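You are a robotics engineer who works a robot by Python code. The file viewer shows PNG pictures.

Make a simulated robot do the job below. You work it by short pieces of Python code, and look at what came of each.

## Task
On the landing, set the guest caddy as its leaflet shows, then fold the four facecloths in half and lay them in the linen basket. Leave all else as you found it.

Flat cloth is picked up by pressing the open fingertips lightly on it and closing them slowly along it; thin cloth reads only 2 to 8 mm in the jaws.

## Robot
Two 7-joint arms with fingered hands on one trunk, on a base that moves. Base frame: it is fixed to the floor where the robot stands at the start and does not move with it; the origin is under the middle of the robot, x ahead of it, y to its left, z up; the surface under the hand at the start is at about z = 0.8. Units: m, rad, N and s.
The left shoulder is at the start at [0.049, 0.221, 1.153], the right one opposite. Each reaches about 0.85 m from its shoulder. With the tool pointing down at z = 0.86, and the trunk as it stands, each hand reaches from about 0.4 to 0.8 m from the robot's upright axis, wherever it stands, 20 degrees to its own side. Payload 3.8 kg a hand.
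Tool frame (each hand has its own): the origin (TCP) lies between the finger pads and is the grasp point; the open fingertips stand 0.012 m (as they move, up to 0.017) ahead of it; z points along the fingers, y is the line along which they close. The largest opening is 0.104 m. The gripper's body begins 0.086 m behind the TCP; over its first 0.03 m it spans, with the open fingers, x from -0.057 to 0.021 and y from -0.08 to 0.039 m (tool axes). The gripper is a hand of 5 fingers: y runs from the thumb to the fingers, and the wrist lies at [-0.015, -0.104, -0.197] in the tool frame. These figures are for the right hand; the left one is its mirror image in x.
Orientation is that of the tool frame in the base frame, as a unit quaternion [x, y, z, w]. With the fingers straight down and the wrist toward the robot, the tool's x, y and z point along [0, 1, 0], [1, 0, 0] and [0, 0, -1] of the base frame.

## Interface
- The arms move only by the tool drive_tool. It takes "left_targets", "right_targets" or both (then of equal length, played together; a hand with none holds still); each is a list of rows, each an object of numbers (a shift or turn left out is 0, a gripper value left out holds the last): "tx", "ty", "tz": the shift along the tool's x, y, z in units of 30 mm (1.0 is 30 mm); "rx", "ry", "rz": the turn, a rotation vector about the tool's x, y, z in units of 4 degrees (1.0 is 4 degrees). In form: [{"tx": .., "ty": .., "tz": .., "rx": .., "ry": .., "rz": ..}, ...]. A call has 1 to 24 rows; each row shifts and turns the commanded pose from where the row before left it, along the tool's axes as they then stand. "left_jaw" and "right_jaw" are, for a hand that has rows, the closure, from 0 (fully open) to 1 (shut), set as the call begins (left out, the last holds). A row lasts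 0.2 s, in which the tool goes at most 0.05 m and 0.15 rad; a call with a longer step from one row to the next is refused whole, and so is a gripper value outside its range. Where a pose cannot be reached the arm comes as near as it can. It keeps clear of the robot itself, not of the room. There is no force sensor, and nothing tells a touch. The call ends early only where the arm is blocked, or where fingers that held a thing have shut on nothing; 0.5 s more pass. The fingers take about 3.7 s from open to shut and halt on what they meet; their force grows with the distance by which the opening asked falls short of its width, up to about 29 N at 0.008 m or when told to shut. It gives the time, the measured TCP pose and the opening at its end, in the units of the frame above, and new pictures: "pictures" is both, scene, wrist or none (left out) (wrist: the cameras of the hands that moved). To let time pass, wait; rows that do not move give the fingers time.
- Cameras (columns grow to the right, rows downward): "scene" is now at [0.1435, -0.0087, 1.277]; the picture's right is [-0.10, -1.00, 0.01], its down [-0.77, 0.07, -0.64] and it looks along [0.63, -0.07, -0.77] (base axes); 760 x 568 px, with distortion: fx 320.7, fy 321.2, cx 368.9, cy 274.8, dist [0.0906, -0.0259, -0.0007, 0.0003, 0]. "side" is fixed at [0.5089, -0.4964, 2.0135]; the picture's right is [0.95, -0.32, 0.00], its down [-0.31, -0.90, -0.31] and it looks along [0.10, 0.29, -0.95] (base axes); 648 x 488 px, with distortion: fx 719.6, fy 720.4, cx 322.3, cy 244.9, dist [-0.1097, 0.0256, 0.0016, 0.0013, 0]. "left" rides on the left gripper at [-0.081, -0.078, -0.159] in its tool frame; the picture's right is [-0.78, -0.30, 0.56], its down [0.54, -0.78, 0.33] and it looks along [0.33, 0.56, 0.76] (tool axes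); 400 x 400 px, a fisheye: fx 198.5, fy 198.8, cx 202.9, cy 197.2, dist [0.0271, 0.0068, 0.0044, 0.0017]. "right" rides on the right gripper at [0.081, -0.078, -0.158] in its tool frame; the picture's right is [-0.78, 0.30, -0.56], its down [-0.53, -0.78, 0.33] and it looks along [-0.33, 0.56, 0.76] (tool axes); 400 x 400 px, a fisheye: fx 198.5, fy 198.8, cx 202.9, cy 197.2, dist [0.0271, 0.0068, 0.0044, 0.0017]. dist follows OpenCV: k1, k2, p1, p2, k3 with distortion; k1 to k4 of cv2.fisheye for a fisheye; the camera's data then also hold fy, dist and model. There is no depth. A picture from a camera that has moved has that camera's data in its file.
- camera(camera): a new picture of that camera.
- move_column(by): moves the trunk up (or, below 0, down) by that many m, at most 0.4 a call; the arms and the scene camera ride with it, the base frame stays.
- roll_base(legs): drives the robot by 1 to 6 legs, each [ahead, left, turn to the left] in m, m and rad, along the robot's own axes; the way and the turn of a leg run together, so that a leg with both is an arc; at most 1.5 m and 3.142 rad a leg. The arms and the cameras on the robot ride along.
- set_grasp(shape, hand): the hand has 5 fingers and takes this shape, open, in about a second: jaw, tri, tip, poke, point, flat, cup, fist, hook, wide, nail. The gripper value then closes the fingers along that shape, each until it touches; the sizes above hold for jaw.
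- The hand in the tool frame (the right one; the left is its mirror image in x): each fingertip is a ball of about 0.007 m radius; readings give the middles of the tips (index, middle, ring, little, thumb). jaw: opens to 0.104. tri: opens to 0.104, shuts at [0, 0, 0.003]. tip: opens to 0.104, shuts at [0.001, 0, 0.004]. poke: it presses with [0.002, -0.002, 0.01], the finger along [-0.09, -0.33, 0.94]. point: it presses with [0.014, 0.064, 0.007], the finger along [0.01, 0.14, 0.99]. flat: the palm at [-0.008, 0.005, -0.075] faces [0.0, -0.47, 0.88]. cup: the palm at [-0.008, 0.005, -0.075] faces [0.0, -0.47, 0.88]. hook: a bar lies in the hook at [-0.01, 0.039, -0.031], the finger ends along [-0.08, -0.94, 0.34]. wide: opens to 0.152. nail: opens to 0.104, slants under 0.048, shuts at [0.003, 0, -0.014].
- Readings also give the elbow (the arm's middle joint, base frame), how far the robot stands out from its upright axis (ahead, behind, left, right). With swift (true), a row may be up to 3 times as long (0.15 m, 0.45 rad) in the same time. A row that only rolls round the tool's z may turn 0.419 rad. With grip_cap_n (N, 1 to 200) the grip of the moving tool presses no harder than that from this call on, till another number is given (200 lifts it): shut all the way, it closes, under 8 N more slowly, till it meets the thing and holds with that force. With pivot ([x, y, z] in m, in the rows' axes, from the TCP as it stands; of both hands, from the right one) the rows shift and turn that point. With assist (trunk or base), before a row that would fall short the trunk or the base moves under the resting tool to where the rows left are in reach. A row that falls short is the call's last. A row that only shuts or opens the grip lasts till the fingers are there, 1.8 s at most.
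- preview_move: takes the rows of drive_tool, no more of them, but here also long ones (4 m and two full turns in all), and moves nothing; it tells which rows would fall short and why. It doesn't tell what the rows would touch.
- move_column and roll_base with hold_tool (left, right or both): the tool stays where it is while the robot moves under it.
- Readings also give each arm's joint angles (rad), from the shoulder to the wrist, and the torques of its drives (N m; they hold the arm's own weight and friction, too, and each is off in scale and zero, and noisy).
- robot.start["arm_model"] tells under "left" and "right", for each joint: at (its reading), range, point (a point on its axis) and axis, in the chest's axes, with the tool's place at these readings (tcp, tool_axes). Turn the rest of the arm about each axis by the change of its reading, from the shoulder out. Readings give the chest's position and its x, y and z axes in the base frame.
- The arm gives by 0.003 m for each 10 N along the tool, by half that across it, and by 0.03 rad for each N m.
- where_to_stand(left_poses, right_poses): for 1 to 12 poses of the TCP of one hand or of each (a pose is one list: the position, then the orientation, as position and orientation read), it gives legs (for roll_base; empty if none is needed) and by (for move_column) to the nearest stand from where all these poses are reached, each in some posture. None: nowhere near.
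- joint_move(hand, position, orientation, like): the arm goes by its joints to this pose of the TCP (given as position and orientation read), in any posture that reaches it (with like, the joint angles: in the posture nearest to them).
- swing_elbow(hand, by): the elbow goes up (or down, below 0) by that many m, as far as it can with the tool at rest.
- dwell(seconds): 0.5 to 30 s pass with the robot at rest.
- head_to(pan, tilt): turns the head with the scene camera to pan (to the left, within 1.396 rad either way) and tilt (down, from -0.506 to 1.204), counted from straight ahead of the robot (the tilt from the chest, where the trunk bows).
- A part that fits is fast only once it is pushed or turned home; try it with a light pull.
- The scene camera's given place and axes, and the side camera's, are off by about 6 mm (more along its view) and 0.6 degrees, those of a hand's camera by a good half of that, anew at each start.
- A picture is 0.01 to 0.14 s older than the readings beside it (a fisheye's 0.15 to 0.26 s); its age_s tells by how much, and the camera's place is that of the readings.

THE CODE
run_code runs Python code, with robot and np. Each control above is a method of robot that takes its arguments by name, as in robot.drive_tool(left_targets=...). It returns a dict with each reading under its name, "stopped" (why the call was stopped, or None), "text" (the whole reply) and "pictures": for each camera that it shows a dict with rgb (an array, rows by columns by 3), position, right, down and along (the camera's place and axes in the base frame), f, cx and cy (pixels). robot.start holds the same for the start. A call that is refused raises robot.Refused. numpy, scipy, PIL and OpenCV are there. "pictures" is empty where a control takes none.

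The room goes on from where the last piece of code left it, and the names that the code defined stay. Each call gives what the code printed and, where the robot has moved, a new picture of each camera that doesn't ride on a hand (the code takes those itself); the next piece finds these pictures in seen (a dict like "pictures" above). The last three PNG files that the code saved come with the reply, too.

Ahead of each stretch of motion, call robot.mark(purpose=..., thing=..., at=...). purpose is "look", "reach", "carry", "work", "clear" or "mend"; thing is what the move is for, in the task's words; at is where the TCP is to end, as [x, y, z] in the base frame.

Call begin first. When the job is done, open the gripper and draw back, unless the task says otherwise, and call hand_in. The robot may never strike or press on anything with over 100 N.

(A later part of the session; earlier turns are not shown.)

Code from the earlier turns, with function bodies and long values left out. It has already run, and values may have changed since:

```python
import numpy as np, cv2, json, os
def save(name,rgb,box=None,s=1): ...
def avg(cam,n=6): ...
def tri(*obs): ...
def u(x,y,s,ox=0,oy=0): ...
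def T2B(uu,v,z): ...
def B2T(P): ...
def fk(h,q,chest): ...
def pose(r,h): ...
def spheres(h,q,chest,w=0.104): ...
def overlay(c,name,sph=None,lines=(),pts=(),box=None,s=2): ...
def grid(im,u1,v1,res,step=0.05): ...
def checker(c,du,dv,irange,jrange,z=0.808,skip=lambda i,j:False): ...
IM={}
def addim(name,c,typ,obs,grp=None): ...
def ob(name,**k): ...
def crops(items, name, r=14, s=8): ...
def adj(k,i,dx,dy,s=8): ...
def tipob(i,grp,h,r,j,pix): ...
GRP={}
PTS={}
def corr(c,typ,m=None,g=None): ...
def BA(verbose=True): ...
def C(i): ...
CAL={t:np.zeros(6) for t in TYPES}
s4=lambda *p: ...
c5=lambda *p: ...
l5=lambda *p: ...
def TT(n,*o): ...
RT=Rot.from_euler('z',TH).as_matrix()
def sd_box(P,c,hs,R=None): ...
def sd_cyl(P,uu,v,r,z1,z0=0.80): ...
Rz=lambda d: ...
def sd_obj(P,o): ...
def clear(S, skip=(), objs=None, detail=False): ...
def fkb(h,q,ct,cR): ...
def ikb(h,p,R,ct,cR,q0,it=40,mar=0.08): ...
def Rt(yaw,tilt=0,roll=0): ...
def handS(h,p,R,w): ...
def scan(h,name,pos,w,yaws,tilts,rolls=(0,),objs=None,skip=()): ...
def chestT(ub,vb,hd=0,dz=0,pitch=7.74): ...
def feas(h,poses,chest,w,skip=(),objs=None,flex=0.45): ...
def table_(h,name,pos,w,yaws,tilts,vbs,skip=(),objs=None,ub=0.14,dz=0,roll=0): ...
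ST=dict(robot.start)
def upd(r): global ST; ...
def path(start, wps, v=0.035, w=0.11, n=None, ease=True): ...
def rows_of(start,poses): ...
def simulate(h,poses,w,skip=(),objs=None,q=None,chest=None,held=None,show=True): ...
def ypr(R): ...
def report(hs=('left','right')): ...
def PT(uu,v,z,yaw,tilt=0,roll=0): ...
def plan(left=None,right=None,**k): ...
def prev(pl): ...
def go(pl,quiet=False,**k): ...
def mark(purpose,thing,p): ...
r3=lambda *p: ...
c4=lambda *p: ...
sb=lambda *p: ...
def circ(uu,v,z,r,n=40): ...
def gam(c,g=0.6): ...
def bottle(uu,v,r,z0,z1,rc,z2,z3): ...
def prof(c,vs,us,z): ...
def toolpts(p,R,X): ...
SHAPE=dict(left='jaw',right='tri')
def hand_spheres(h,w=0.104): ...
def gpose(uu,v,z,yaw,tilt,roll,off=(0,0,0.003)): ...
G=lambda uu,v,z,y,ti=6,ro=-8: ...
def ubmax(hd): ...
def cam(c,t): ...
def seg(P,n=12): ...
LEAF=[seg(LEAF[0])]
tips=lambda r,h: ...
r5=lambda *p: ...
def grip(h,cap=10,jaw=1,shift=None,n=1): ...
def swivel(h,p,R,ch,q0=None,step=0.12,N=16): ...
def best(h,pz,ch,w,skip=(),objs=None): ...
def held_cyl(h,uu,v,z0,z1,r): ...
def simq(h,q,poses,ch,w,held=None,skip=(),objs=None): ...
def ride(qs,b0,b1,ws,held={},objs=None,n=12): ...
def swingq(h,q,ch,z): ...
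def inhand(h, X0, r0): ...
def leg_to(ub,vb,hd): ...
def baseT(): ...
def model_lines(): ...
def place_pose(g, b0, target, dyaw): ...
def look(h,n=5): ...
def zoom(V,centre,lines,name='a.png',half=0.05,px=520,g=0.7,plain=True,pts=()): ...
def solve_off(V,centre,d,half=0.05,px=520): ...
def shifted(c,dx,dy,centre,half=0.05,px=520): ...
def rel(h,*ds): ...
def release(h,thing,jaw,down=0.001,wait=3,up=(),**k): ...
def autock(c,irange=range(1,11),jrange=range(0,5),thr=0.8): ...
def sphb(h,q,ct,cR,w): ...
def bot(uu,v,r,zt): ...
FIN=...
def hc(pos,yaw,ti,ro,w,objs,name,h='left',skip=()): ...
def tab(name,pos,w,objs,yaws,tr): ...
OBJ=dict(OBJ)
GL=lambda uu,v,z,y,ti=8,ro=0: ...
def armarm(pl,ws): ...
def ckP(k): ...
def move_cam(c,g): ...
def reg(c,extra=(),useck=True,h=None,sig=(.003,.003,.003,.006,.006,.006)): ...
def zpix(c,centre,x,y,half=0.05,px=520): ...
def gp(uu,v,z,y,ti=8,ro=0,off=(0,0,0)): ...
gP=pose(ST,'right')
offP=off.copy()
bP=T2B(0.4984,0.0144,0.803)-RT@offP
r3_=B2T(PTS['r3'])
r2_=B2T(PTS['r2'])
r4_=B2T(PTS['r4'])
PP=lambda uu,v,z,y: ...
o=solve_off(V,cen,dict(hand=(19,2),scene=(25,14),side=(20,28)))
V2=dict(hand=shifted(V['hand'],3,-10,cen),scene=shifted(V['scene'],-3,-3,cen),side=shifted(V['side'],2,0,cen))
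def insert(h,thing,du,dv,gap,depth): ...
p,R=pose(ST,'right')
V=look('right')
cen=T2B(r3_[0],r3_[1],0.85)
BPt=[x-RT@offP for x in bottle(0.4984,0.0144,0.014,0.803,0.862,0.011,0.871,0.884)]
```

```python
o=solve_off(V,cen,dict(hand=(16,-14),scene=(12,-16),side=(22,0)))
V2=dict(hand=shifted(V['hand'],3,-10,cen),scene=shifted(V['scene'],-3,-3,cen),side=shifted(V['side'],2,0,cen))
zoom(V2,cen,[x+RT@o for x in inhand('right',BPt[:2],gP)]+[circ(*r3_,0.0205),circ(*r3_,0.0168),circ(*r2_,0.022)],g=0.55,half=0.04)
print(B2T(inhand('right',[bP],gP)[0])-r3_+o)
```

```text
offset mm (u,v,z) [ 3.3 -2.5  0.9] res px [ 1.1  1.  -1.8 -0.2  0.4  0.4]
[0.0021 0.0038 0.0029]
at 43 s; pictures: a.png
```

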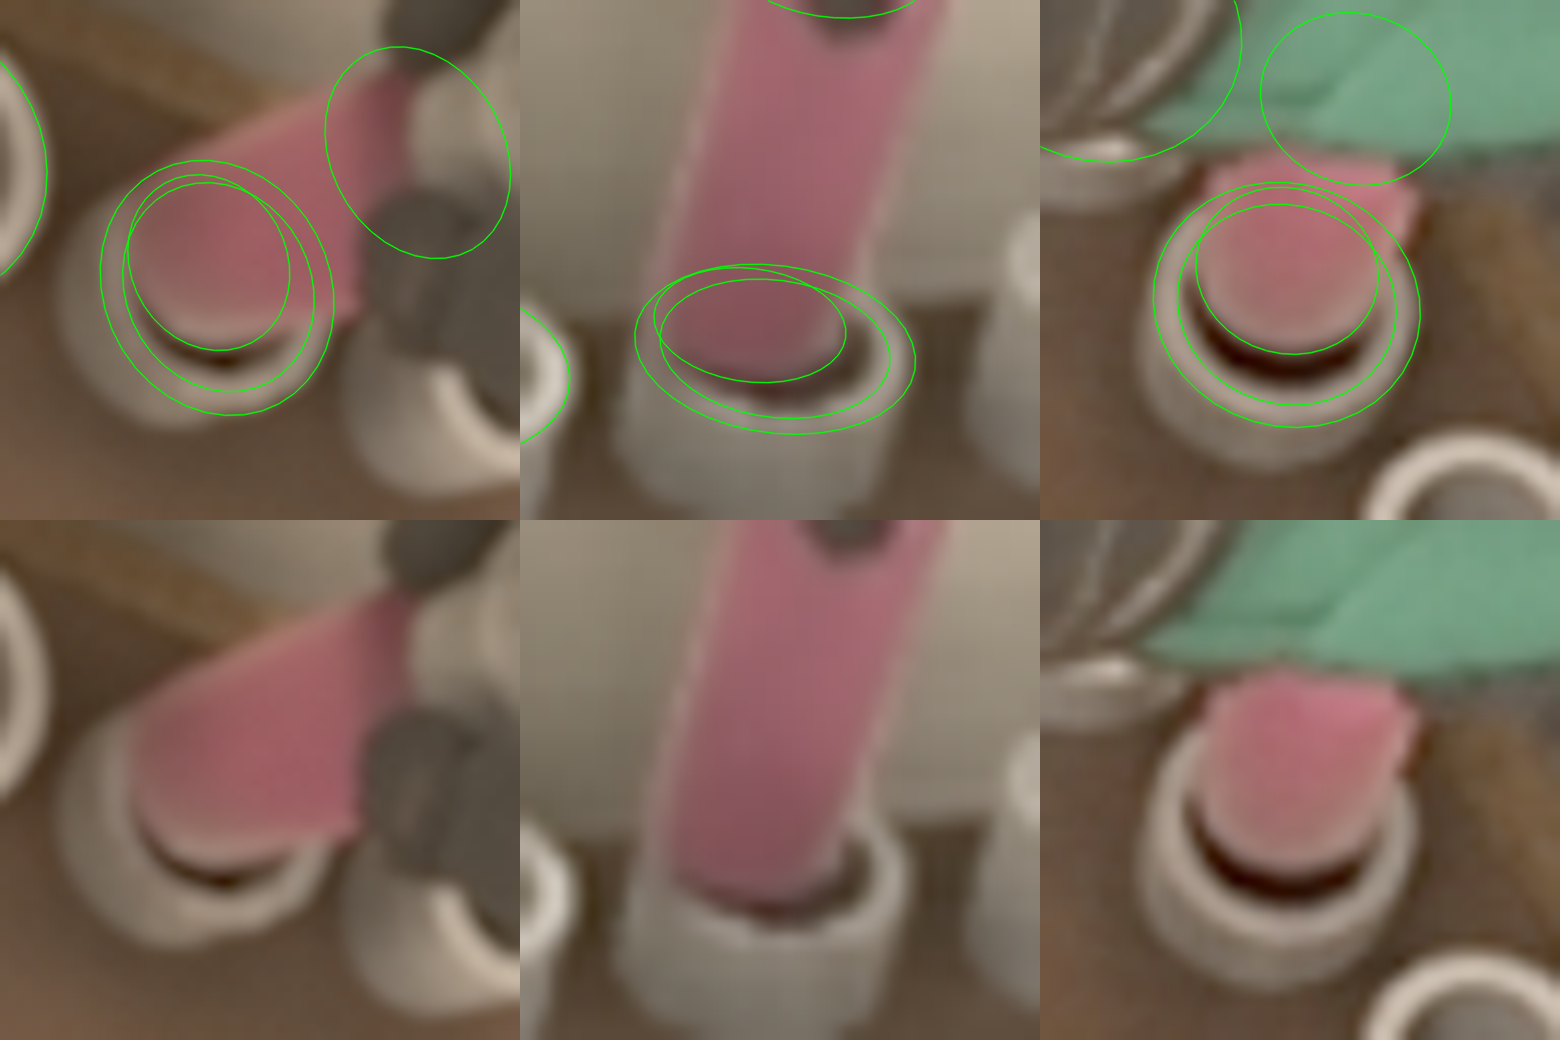

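```python
def enter(h,thing,du,dv,gap,extra=0.004,purpose='carry'):
    ds=[(du*0.7,dv*0.7,0),(du,dv,0),(du,dv,-gap*0.4),(du,dv,-gap*0.9),(du,dv,-gap-extra*0.6),(du,dv,-gap-extra)]
    pl={h:rel(h,*ds)}; mark(purpose,thing,pl[h][-1][0]); r=go(pl); print('err mm',(B2T(pose(ST,h)[0]-pl[h][-1][0])*1000).round(1),ST[h+'_fingertips'],ST[h+'_joint torques']); return r
r=enter('right','pink bottle',-0.0023,-0.0038,0.003,0.005,'mend')
V=look('right',4)
zoom(V,cen,[circ(*r3_,0.0205),circ(*r3_,0.0168)],g=0.55,half=0.04)
```

```text
right uvz [ 0.8611 -0.2461  0.9088] yaw,tilt,roll [-7.9  7.9 -0.4] w 0.0139 q [1.887, 0.59, -2.084, 1.176, 1.182, -0.709, 1.04] elbow [ 0.439 -0.366  1.183]
stopped None t 45.0 base [0.1322, 0.0272, 0.214] chest [0.1429, 0.031, 1.1568] [0.9683, 0.2095, -0.136]
err mm [ 0.2 -0.1 -0.2] [[0.0088, 0.0092, 0.0036], [-0.0099, 0.0132, 0.004], [-0.0252, -0.0037, -0.0664], [-0.0368, -0.0058, -0.071], [0.0002, -0.017, 0.0028]] [14.78, -0.89, 9.14, -4.05, -0.57, 0.43, 0.1]
at 45 s; pictures: scene, side, a.png
```

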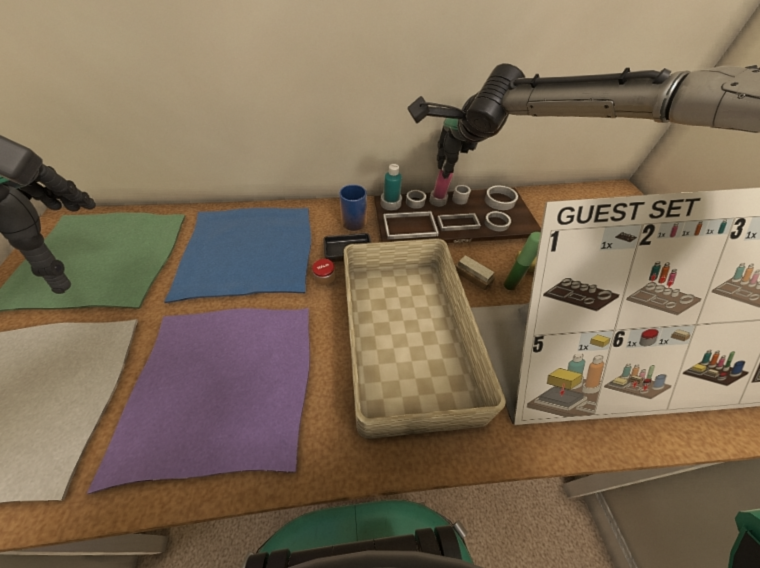

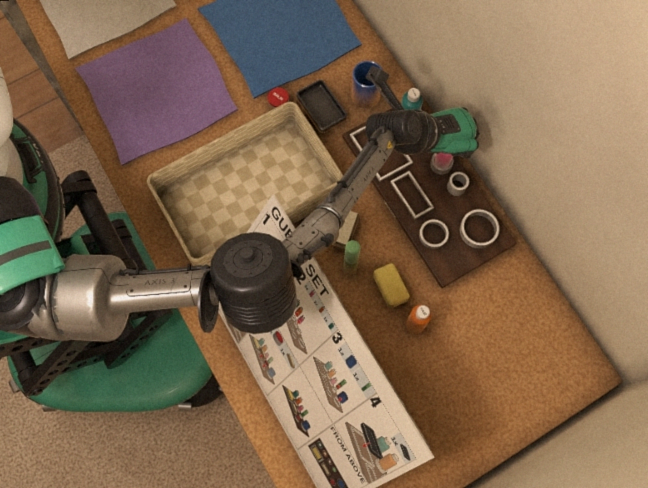

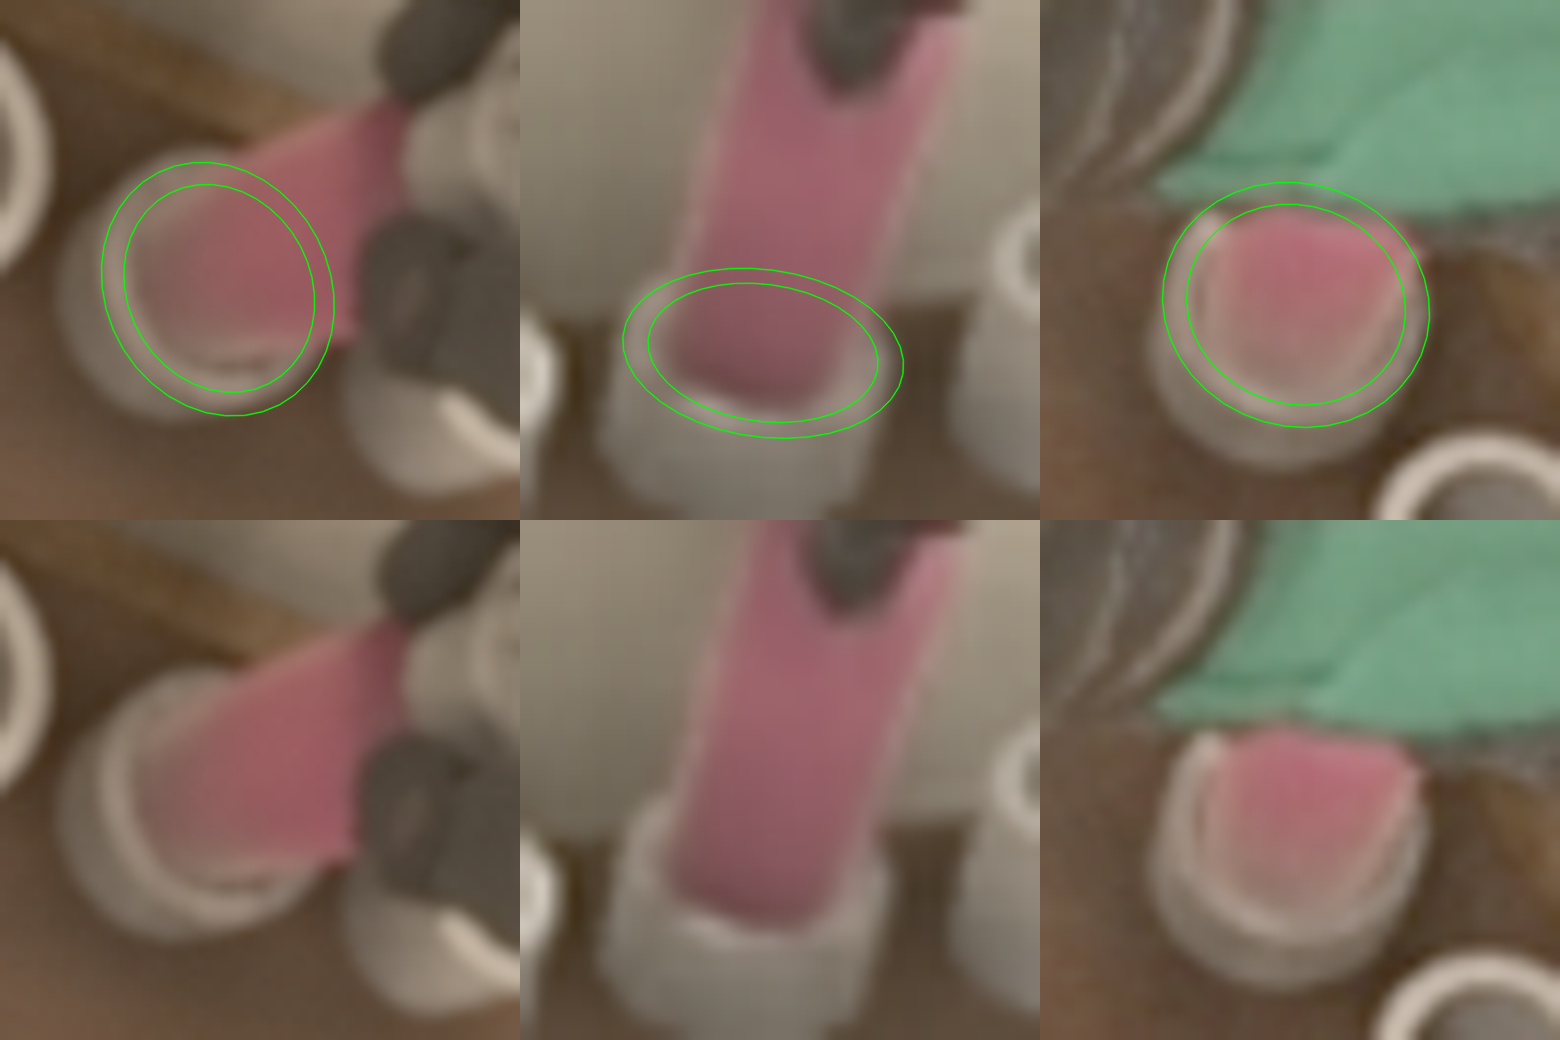

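```python
def seat(h,thing,depth,du=0,dv=0):
    n=max(2,int(np.ceil(depth/0.005))); ds=[(du*f,dv*f,-depth*f) for f in np.sin(np.linspace(0,np.pi/2,n+1)[1:])]
    pl={h:rel(h,*ds)}; mark('carry',thing,pl[h][-1][0]); r=go(pl); e=B2T(pose(ST,h)[0]-pl[h][-1][0]); print('err mm',(e*1000).round(1),ST[h+'_joint torques']); return e
e=seat('right','pink bottle',0.015,0.0007,0.0004)
if e[2]<0.003:
    r=release('right','pink bottle',0.64,down=0.0005,wait=1,up=[(-0.001,0,0.006),(-0.002,0,0.02),(-0.005,0,0.04),(-0.012,0.002,0.06)])
V=look('right',4)
zoom(V,T2B(r3_[0],r3_[1],0.86),[circ(*r3_,0.0205)]+bottle(r3_[0],r3_[1],0.014,0.8165,0.8755,0.011,0.8845,0.8975)[1:],half=0.06)
```

```text
right uvz [ 0.8624 -0.2453  0.896 ] yaw,tilt,roll [-7.9  8.  -0.2] w 0.0152 q [1.864, 0.571, -2.107, 1.15, 1.171, -0.677, 1.063] elbow [ 0.441 -0.36   1.179]
stopped None t 46.1 base [0.1322, 0.0272, 0.214] chest [0.1423, 0.0311, 1.158] [0.9686, 0.2095, -0.1341]
err mm [0.6 0.3 2.2] [13.28, -0.84, 7.04, -2.86, -0.29, -0.03, 0.03]
right uvz [ 0.8501 -0.2439  0.9541] yaw,tilt,roll [-7.9  7.9 -0.4] w 0.0393 q [1.997, 0.632, -2.096, 1.269, 1.23, -0.775, 1.023] elbow [ 0.427 -0.376  1.209]
stopped None t 48.9 base [0.1322, 0.0272, 0.214] chest [0.1428, 0.0311, 1.1567] [0.9683, 0.2095, -0.1363]
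at 49 s; pictures: scene, side, a.png
```

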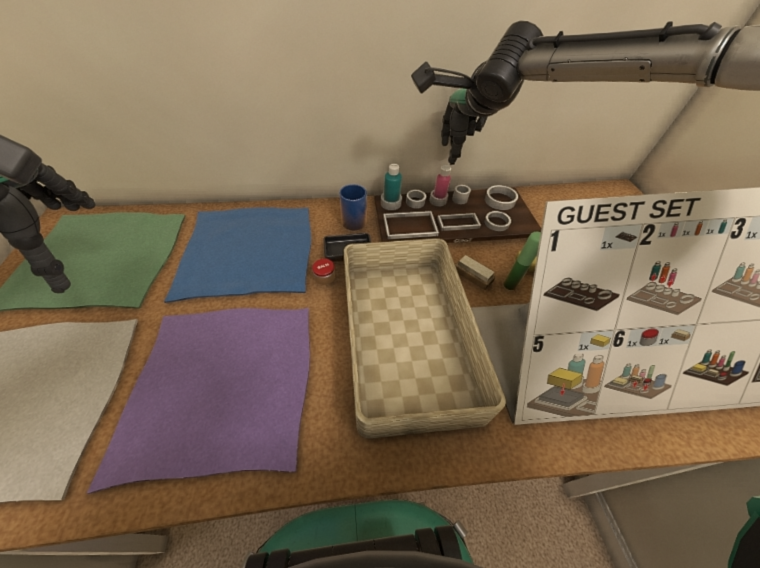

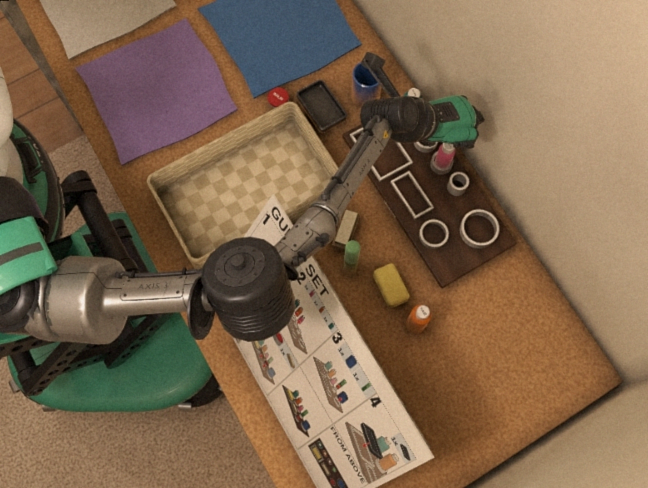

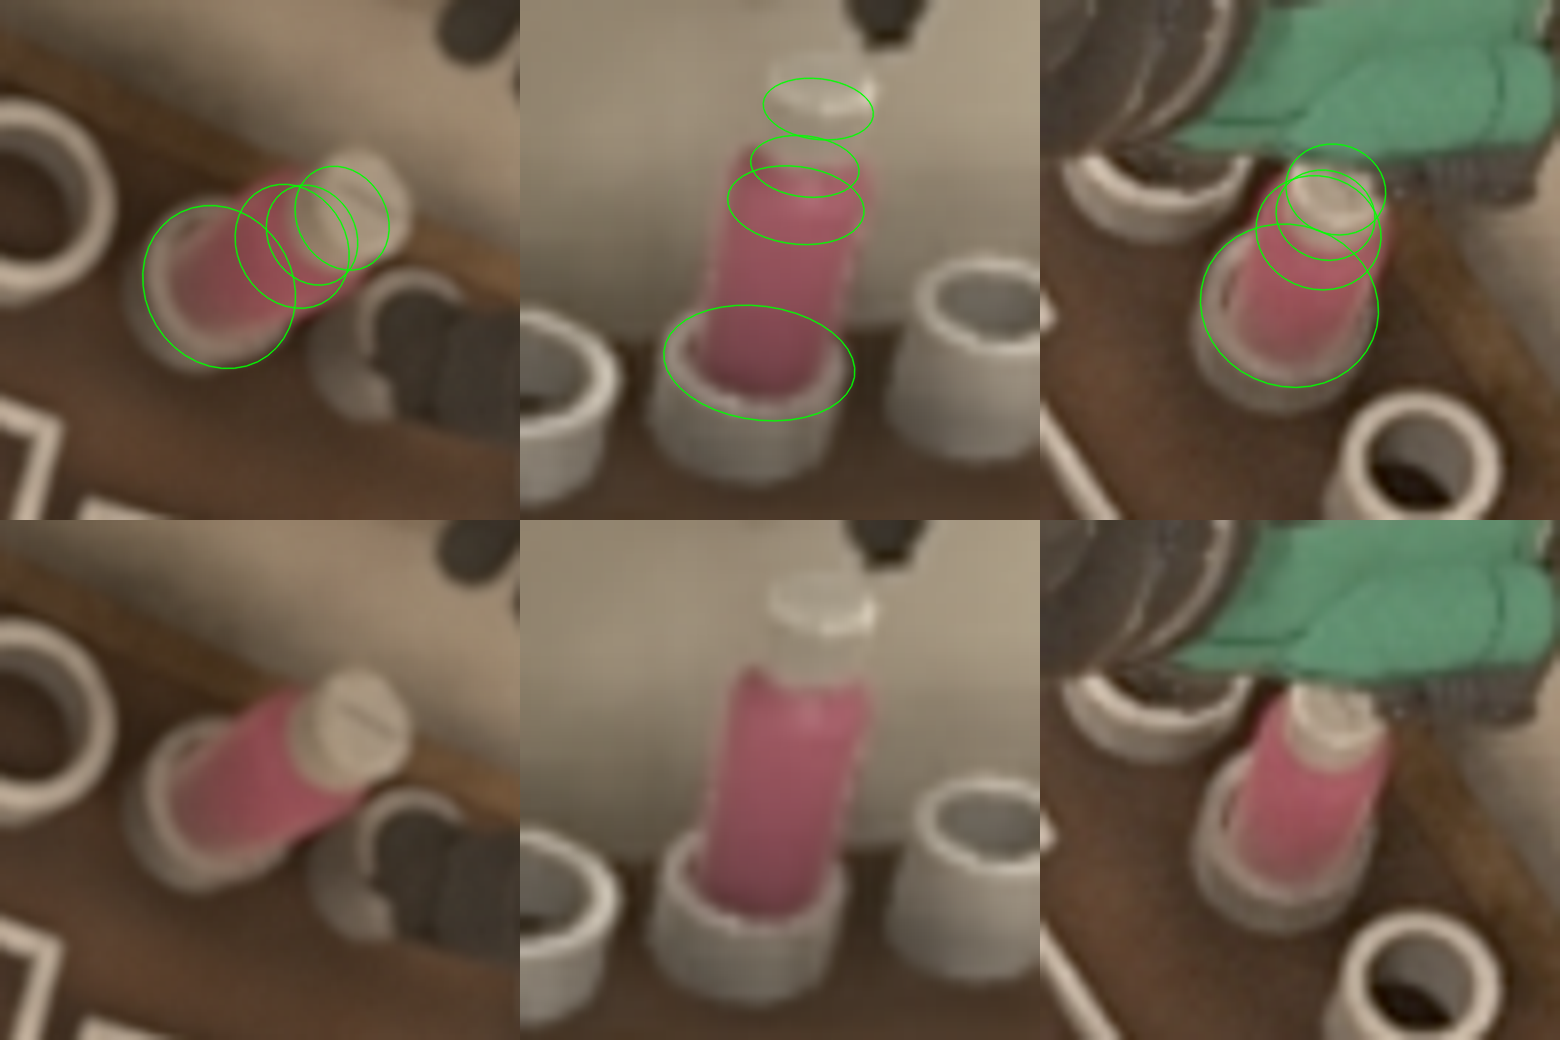

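```python
cen=T2B(r3_[0],r3_[1],0.86)
Vs=dict(hand=shifted(V['hand'],3,-8,cen,0.06),scene=shifted(V['scene'],-3,-3,cen,0.06),side=V['side'])
P,e=tri((Vs['hand'],zpix(V['hand'],cen,362,200,0.06)),(Vs['scene'],zpix(V['scene'],cen,822,86,0.06)),(Vs['side'],zpix(V['side'],cen,1338,188,0.06)))
print(B2T(P),e,r3_)
ims=[]
for zt in (0.898,0.902):
    b=B2T(P); L=bottle(b[0],b[1],0.014,zt-0.081,zt-0.022,0.011,zt-0.013,zt)+[circ(*r3_,0.0205),circ(r3_[0],r3_[1],0.8175,0.0205),circ(*r2_,0.022),circ(r2_[0],r2_[1],0.8175,0.022)]
    zoom(Vs,cen,L,half=0.06,plain=False,name='a.png' if zt<0.9 else 'b.png')
```

```text
[ 0.8629 -0.2495  0.9015] [array([-0.4,  0.8]), array([0.1, 0. ]), array([ 0.5, -0.5])] [ 0.8627 -0.2486  0.8368]
at 49 s; pictures: a.png, b.png
```

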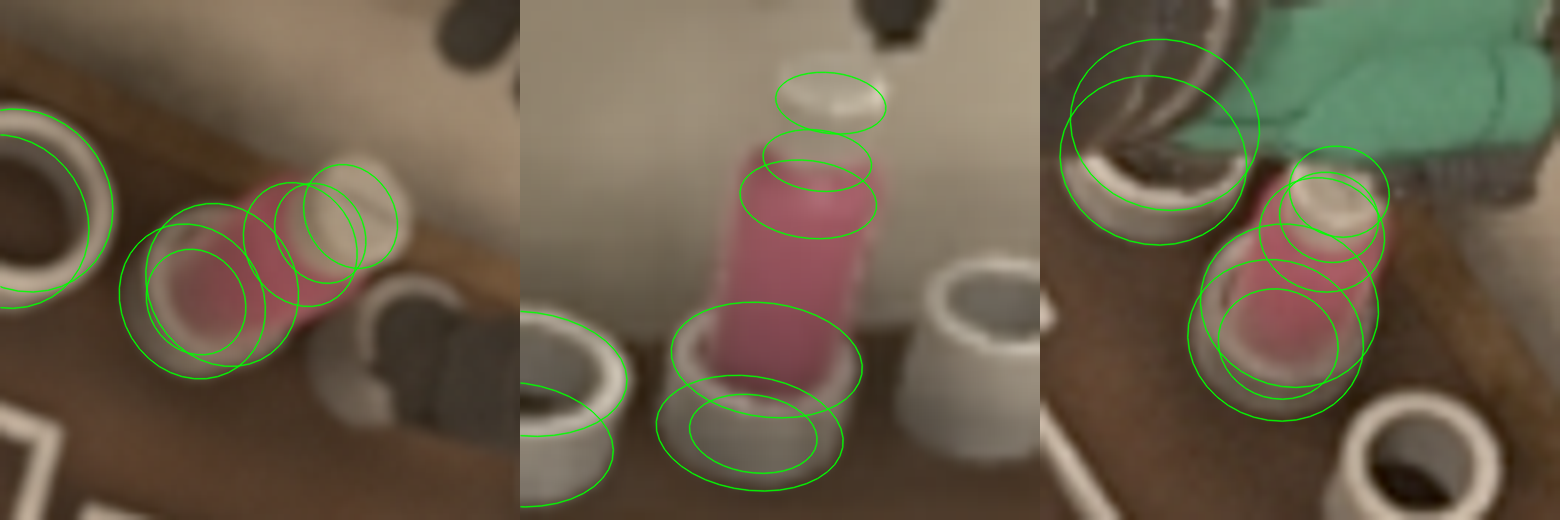

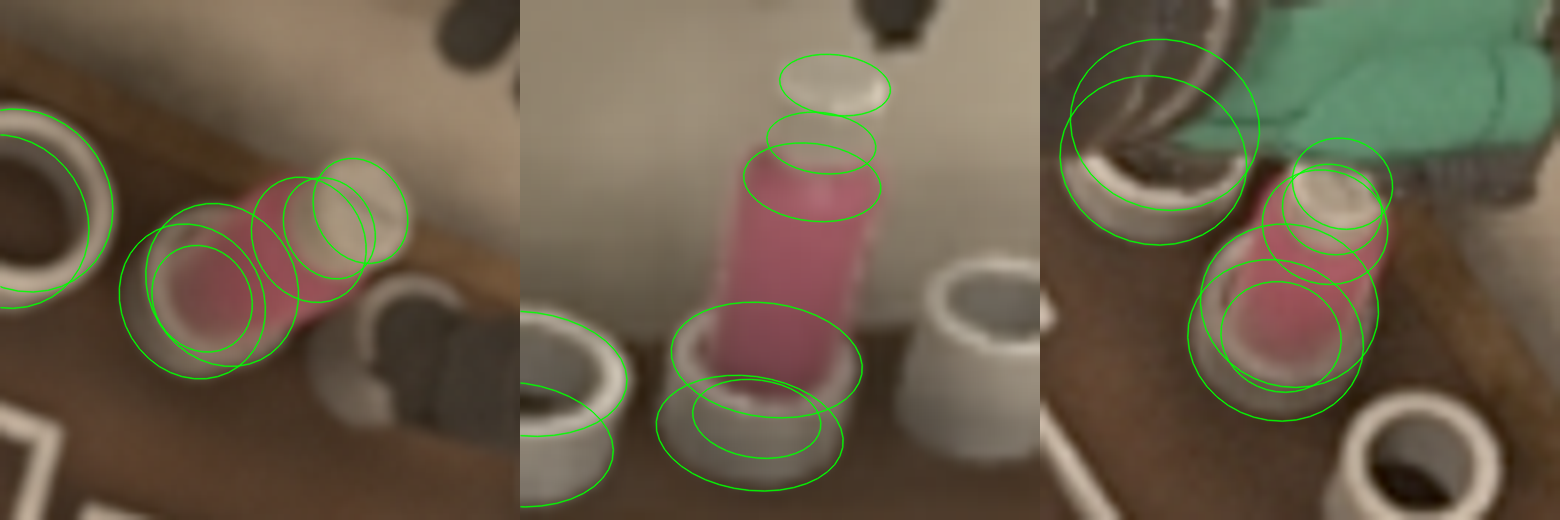

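```python
FIN['pink']=bot(0.863,-0.249,0.013,0.901); OBJ['pink']=FIN['pink']; FIN['teal']=bot(0.863,-0.138,0.015,0.912); OBJ['teal']=FIN['teal']
pl=plan(right=[PT(0.78,-0.24,1.06,-5,8,0),PT(0.66,-0.23,1.135,0,8,0),PT(0.585,-0.22,1.15,5,8,0)],v=0.04)
qr=simulate('right',pl['right'],0.04); armarm(pl,dict(left=0.104,right=0.04))
SHAPE['left']='tri'
S2=(0.092,-0.15,-30)
print(ride(dict(right=qr,left=ST['left_joint angles']),baseT(),S2,dict(right=0.04,left=0.104),{},OBJ))
ch=chestT(*S2); ql=ST['left_joint angles']; s0=fk('left',ql,ch)[:2]; print(B2T(s0[0]),ypr(s0[1]),'right at',B2T(fk('right',qr,ch)[0]),B2T(fk('right',qr,ch)[2][3]))
O=dict(OBJ)
for y,ro in ((-100,0),(-105,0),(-95,-5)):
    ps=path(s0,[gp(0.70,-0.22,1.0,-60),gp(0.69,-0.36,0.985,y+5,8,ro),gp(0.664,-0.46,0.945,y,8,ro),gp(0.663,-0.467,0.925,y,8,ro),gp(0.663,-0.467,0.895,y,8,ro)],v=0.02)
    q1,w,e,el,rr=simq('left',ql,ps,ch,0.047,None,('orange',),O); print(y,q1.round(2),w,'%.4f'%e,el,'%.3f'%rr)
    ps2=path(ps[-1],[gp(0.663,-0.467,0.94,y,8,ro),gp(0.73,-0.38,0.99,y+20,8,ro),gp(0.80,-0.23,1.0,-30,8,ro),gp(0.86,-0.196,0.97,-15,8,ro),gp(0.864,-0.1956,0.91,-15,8,ro)],v=0.02)
    q2,w,e,el,rr=simq('left',q1,ps2,ch,0.022,None,('orange','wallB'),O); print('   ',q2.round(2),w,'%.4f'%e,el,'%.3f'%rr)
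```

```text
right n 11 worst [((0.0334, 'wallB', 2), 0, 2.560872305895207e-16), ((0.0497, 'wallB', 2), 1, 3.6978252217477287e-16), ((0.0705, 'wallB', 2), 2, 6.946574673899272e-16)] maxerr 0.0000 
   q [ 2.63  1.27 -1.93  2.23  1.5  -1.31  0.9 ] elbow [ 0.259 -0.493  1.236] reach 0.327
arm-arm [0.385 0.374 0.363 0.353 0.345 0.338 0.333 0.329 0.328 0.33  0.33 ]
{'right': (0.0367, 'wallR', 51), 'left': (0.0506, 'wallL', 51)}
[ 0.6311 -0.1222  1.0032] [-21.9   8.1  -0.2] right at [ 0.3748 -0.5629  1.152 ] [-0.0433 -0.6393  1.2372]
-100 [ 1.22  0.19 -0.73  0.91  1.3  -1.21 -0.84] (0.042, 'leaflet', 37, 21) 0.0000 [ 0.5  -0.09  1.04] 0.583
    [ 1.04  0.71 -0.65  1.32  0.55 -1.16  0.6 ] (0.0258, 'pink', 0, 25) 0.0000 [0.51 0.07 1.03] 0.526
-105 [ 1.26  0.15 -0.73  0.81  1.35 -1.26 -0.97] (0.0413, 'leaflet', 53, 21) 0.0000 [ 0.49 -0.1   1.05] 0.594
    [ 1.04  0.72 -0.66  1.32  0.55 -1.16  0.6 ] (0.0258, 'pink', 0, 25) 0.0000 [0.51 0.07 1.03] 0.526
-95 [ 1.23  0.18 -0.72  0.88  1.3  -1.22 -0.74] (0.0458, 'leaflet', 37, 22) 0.0000 [ 0.49 -0.09  1.04] 0.586
    [ 1.01  0.73 -0.61  1.33  0.62 -1.11  0.6 ] (0.0263, 'pink', 0, 25) 0.0000 [0.5  0.08 1.03] 0.525
at 49 s; pictures: none, as the robot has not moved
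```

```python
def arc_check(lg,n=12):
    x,y,h0=ST['robot x, y, heading']; o=[]
    for t in np.linspace(0,1,n):
        a,l,th=np.array(lg)*t
        Vv=np.eye(2) if abs(th)<1e-6 else np.array([[np.sin(th),-(1-np.cos(th))],[1-np.cos(th),np.sin(th)]])/th
        p=np.array([x,y])+Rz(np.degrees(h0))[:2,:2]@Vv@np.array([a,l]); Rb=Rz(np.degrees(h0+th))
        o.append(0.322-max(B2T(np.array([*p,0])+Rb@np.array([0.159,s*0.122,0]))[0] for s in (-1,1)))
    return np.round(o,3)
lg=leg_to(*S2); print(lg,arc_check(lg))
mark('clear','pink bottle',pl['right'][-1][0])
r=go(pl)
mark('reach','orange bottle',gp(0.663,-0.467,0.895,-100)[0])
if not r['stopped'] and arc_check(lg).min()>0.011:
    r=upd(robot.roll_base(legs=[lg])); report(); print(baseT())
```

```text
[-0.0028, -0.1555, -0.5177] [0.027 0.022 0.019 0.016 0.014 0.013 0.014 0.015 0.018 0.021 0.026 0.031]
right uvz [ 0.5843 -0.2204  1.1489] yaw,tilt,roll [4.6 8.2 0.3] w 0.0393 q [2.58, 1.279, -1.883, 2.243, 1.485, -1.323, 0.904] elbow [ 0.26  -0.495  1.231]
stopped None t 51.4 base [0.1322, 0.0272, 0.214] chest [0.1428, 0.0311, 1.1572] [0.9684, 0.2095, -0.1353]
left uvz [ 0.6329 -0.1158  0.9996] yaw,tilt,roll [-21.1   8.    0. ] w 0.1036 q [0.298, 1.264, 0.021, 2.403, 0.86, -1.45, 0.915] elbow [0.423 0.241 1.07 ]
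right uvz [ 0.3776 -0.5573  1.1493] yaw,tilt,roll [-24.7   8.1   0.2] w 0.0393 q [2.578, 1.276, -1.883, 2.239, 1.487, -1.321, 0.902] elbow [-0.04  -0.638  1.232]
stopped None t 53.4 base [0.1256, -0.1245, -0.297] chest [0.1337, -0.1246, 1.1572] [0.9463, -0.2936, -0.1351]
(np.float64(0.09541631174563713), np.float64(-0.1489004279807798), np.float64(-29.61684651538545))
at 53 s; pictures: scene, side
```

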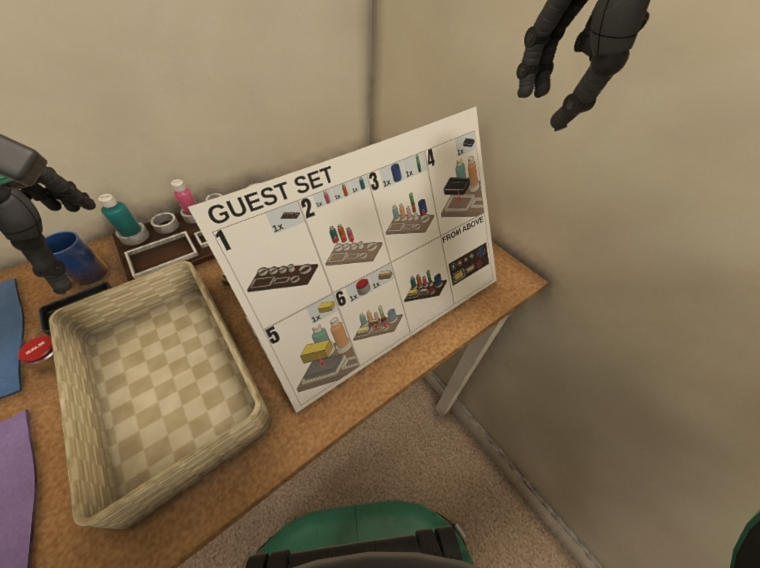

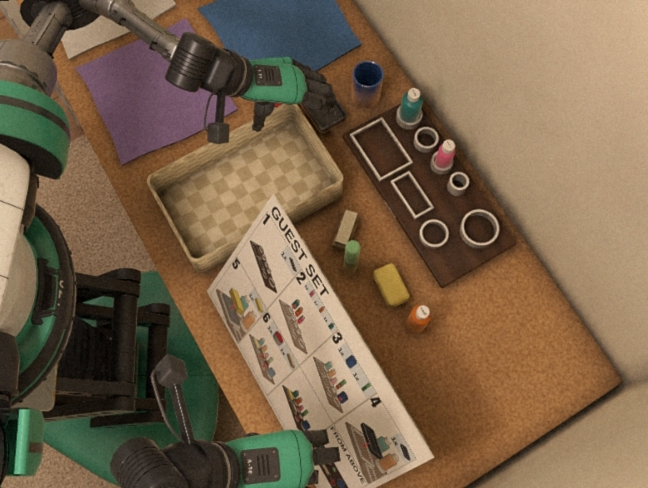

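```python
L7=avg('left',8); scene7=avg('scene',6); side7=avg('side',6); st7=dict(ST)
r5_=B2T(PTS['r5']); r6_=B2T(PTS['r6']); r1=B2T(PTS['r1'])
def boxl(uu,v,z0,z1,a,b,yaw):
    c=np.array([[a,b],[a,-b],[-a,-b],[-a,b],[a,b]])@Rz(yaw)[:2,:2].T
    return [seg([T2B(uu+x,v+y,z) for x,y in c],4) for z in (z0,z1)]
RINGS=[circ(*r2_,0.022),circ(*r4_,0.0175),circ(*r5_,0.0335),circ(*r6_,0.025)]
overlay(gam(cam(L7,'left')),'a.png',lines=RINGS+LEAF+bottle(0.663,-0.467,0.0155,0.803,0.878,0.011,0.887,0.90)+[circ(0.618,-0.3257,z,0.011) for z in (0.803,0.927)]+boxl(0.660,-0.394,0.803,0.827,0.022,0.035,-4),box=(180,20,400,240),s=6)
save('b.png',gam(L7)['rgb'],(180,20,400,240),6)
save('c.png',gam(side7,0.7)['rgb'],(320,190,450,340),8)
```

```text
at 53 s; pictures: a.png, b.png, c.png
```

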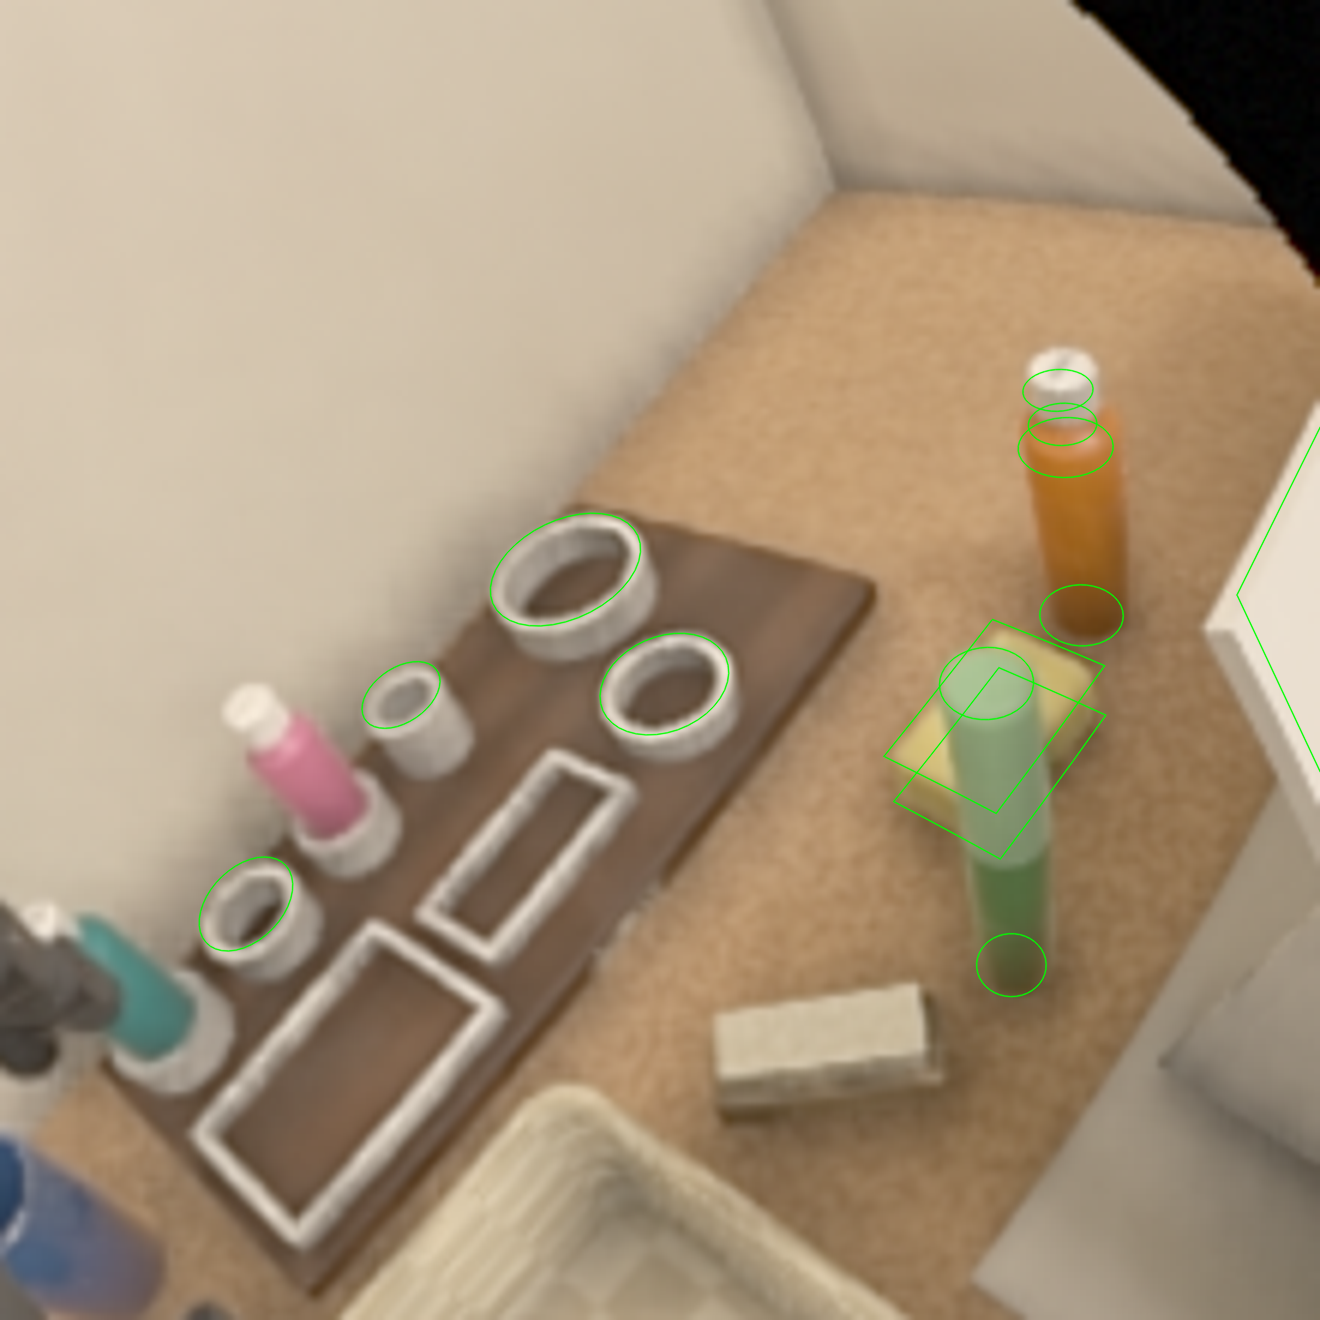

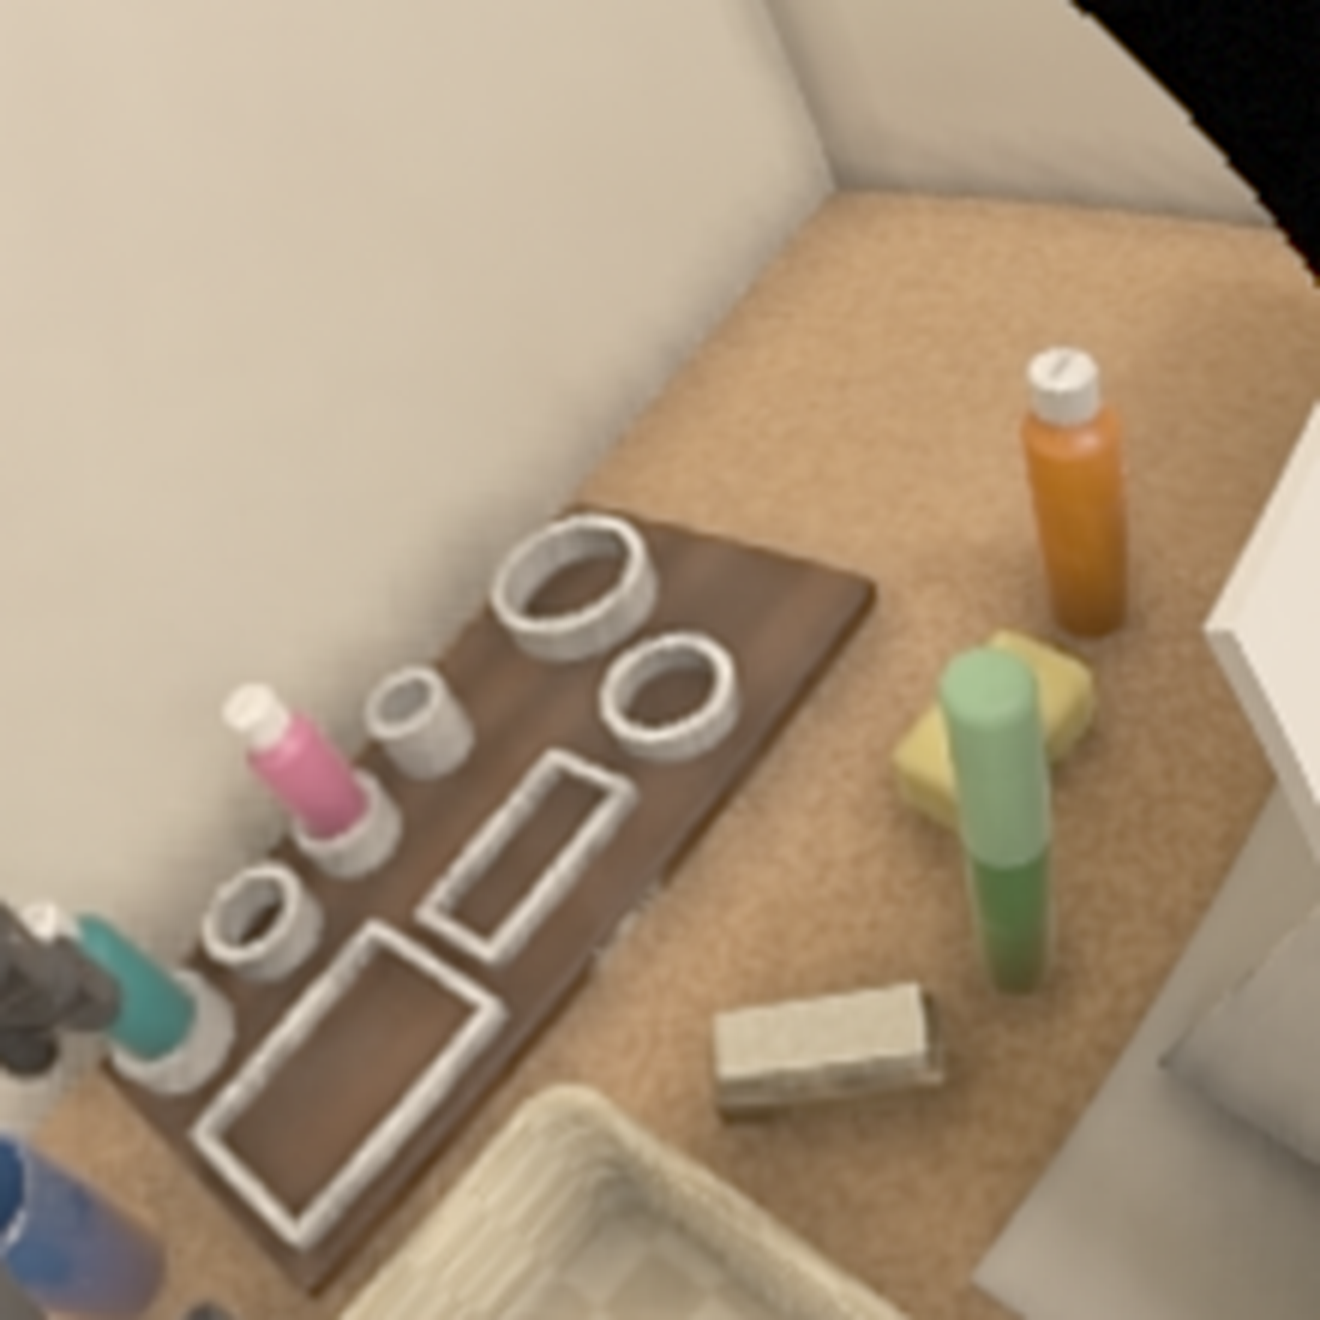

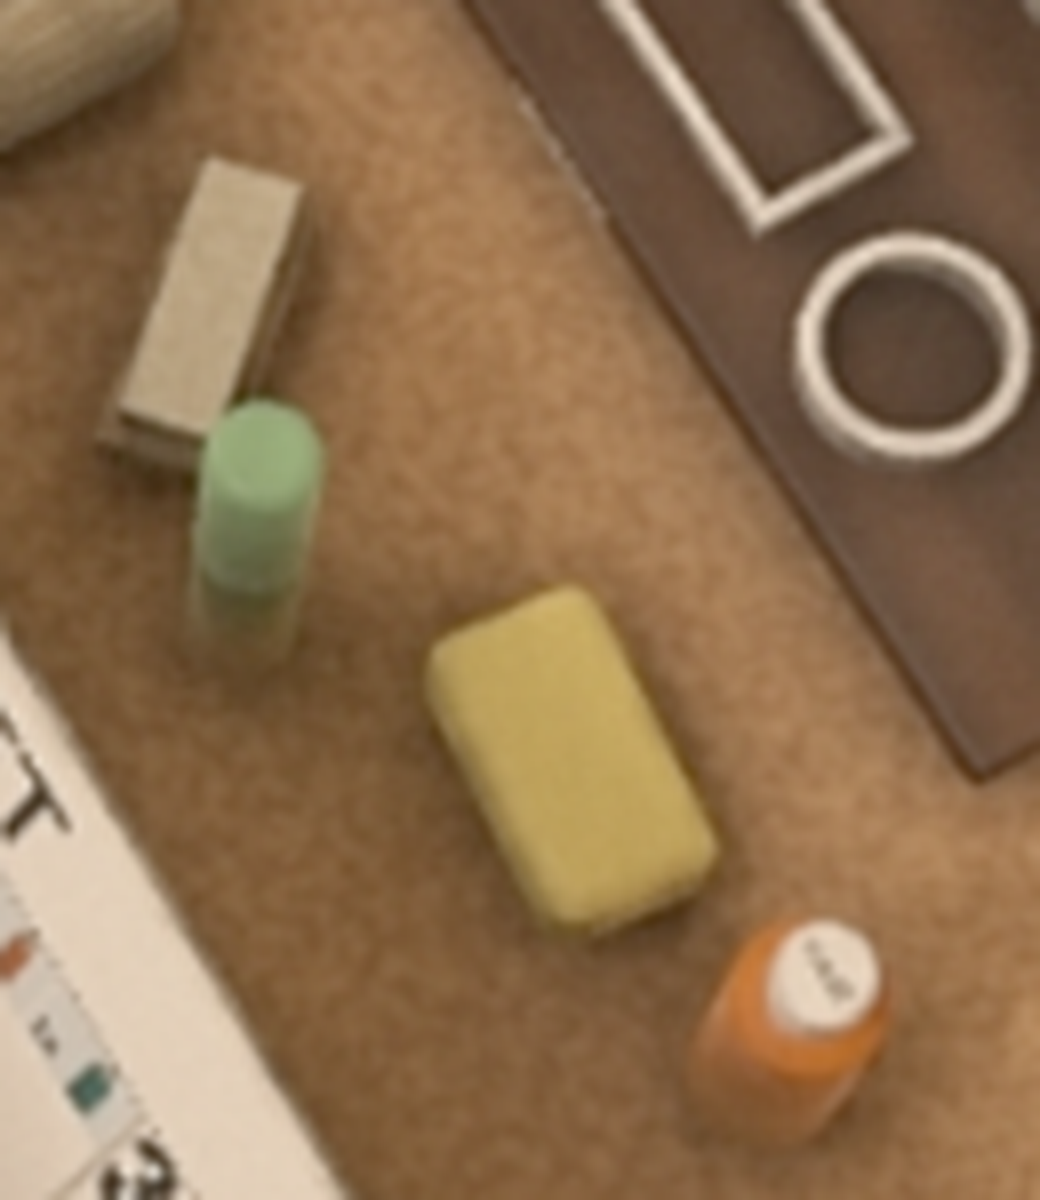

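```python
addim('L7',L7,'left',autock(cam(L7,'left'))); addim('scene7',scene7,'scene',autock(cam(scene7,'scene'))); IM['scene7']['sig']=[.001,.001,.001,.002,.002,.002]
l6=lambda *p:u(*p,6,180,20); s8=lambda *p:u(*p,8,320,190)
for k,p in dict(r2=(250,908),r4=(403,698),r5=(567,570),r6=(667,685),green=(988,683),orange=(1063,368),dfFL=(190,1133),dfFR=(373,922),dfNR=(506,1012),dfNL=(297,1247),bfFL=(415,914),bfFR=(555,750),bfNR=(637,789),bfNL=(490,958),bra=(717,1079),brb=(714,1016),brc=(918,984),brd=(927,1050)).items(): IM['L7']['obs'][k]=l6(*p)
for k,p in dict(dfFL=(527,310),dfFR=(651,491),dfNR=(520,564),dfNL=(399,379),bfFL=(638,523),bfNL=(562,566)).items(): IM['side0']['obs'][k]=s4(*p)
for k,p in dict(bra=(213,157),brb=(303,184),brc=(212,437),brd=(120,410),green=(262,449),orange=(827,972),bfNR=(757,235),bfFR=(913,141)).items(): IM['side0']['obs'][k]=s8(*p)
BA(False)
for k in ('r1','r2','r3','r4','r5','r6','green','orange','cup','dfFL','dfFR','dfNR','dfNL','bfFL','bfFR','bfNR','bfNL','bra','brb','brc','brd','lTL'): print(k,B2T(PTS[k]))
print(CAL,B2T(GRP['L7'][:3]),GRP['scene7'],len(IM['L7']['obs']),len(IM['scene7']['obs']))
r1,r2_,r3_,r4_,r5_,r6_=[B2T(PTS['r%d'%i]) for i in range(1,7)]
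oo=B2T(PTS['orange']); gg=B2T(PTS['green'])
BO=bottle(oo[0],oo[1],0.0155,0.8035,oo[2]-0.022,0.011,oo[2]-0.014,oo[2])
zoom(dict(a=C('L7'),b=cam(side7,'side'),c=C('L0')),T2B(oo[0],oo[1],0.86),BO,half=0.07)
```

```text
r1 [ 0.8644 -0.1381  0.8368]
r2 [ 0.8646 -0.1955  0.8365]
r3 [ 0.8633 -0.2483  0.8369]
r4 [ 0.8628 -0.2995  0.8472]
r5 [ 0.8485 -0.3878  0.8376]
r6 [ 0.7745 -0.354   0.8309]
green [ 0.6183 -0.3254  0.9277]
orange [ 0.6617 -0.4694  0.9073]
cup [ 0.8261 -0.0494  0.8816]
dfFL [ 0.8189 -0.1152  0.8283]
dfFR [ 0.8188 -0.2204  0.8256]
dfNR [ 0.7488 -0.2193  0.8212]
dfNL [ 0.7506 -0.113   0.8228]
bfFL [ 0.8045 -0.231   0.8264]
bfFR [ 0.8023 -0.3136  0.8271]
bfNR [ 0.7612 -0.3134  0.8248]
bfNL [ 0.7631 -0.2313  0.8275]
bra [ 0.6666 -0.237   0.8285]
brb [ 0.6801 -0.2529  0.8292]
brc [ 0.6317 -0.2928  0.8305]
brd [ 0.6181 -0.277   0.8297]
lTL [ 0.5341 -0.2353  1.0657]
{'side': array([-0.0031, -0.0006, -0.0054, -0.0004,  0.0091, -0.0084]), 'scene': array([ 0.0028,  0.0024, -0.0057,  0.0099,  0.0098,  0.003 ]), 'left': array([ 0.0019,  0.0002, -0.0009,  0.0069, -0.0115, -0.0007]), 'right': array([-0.0001,  0.0035,  0.0057, -0.0057,  0.0047,  0.0002])} [ 0.0006 -0.0007  0.0012] [ 0.0006  0.0008  0.0007  0.0024 -0.002  -0.0002] 65 46
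at 53 s; pictures: a.png
```

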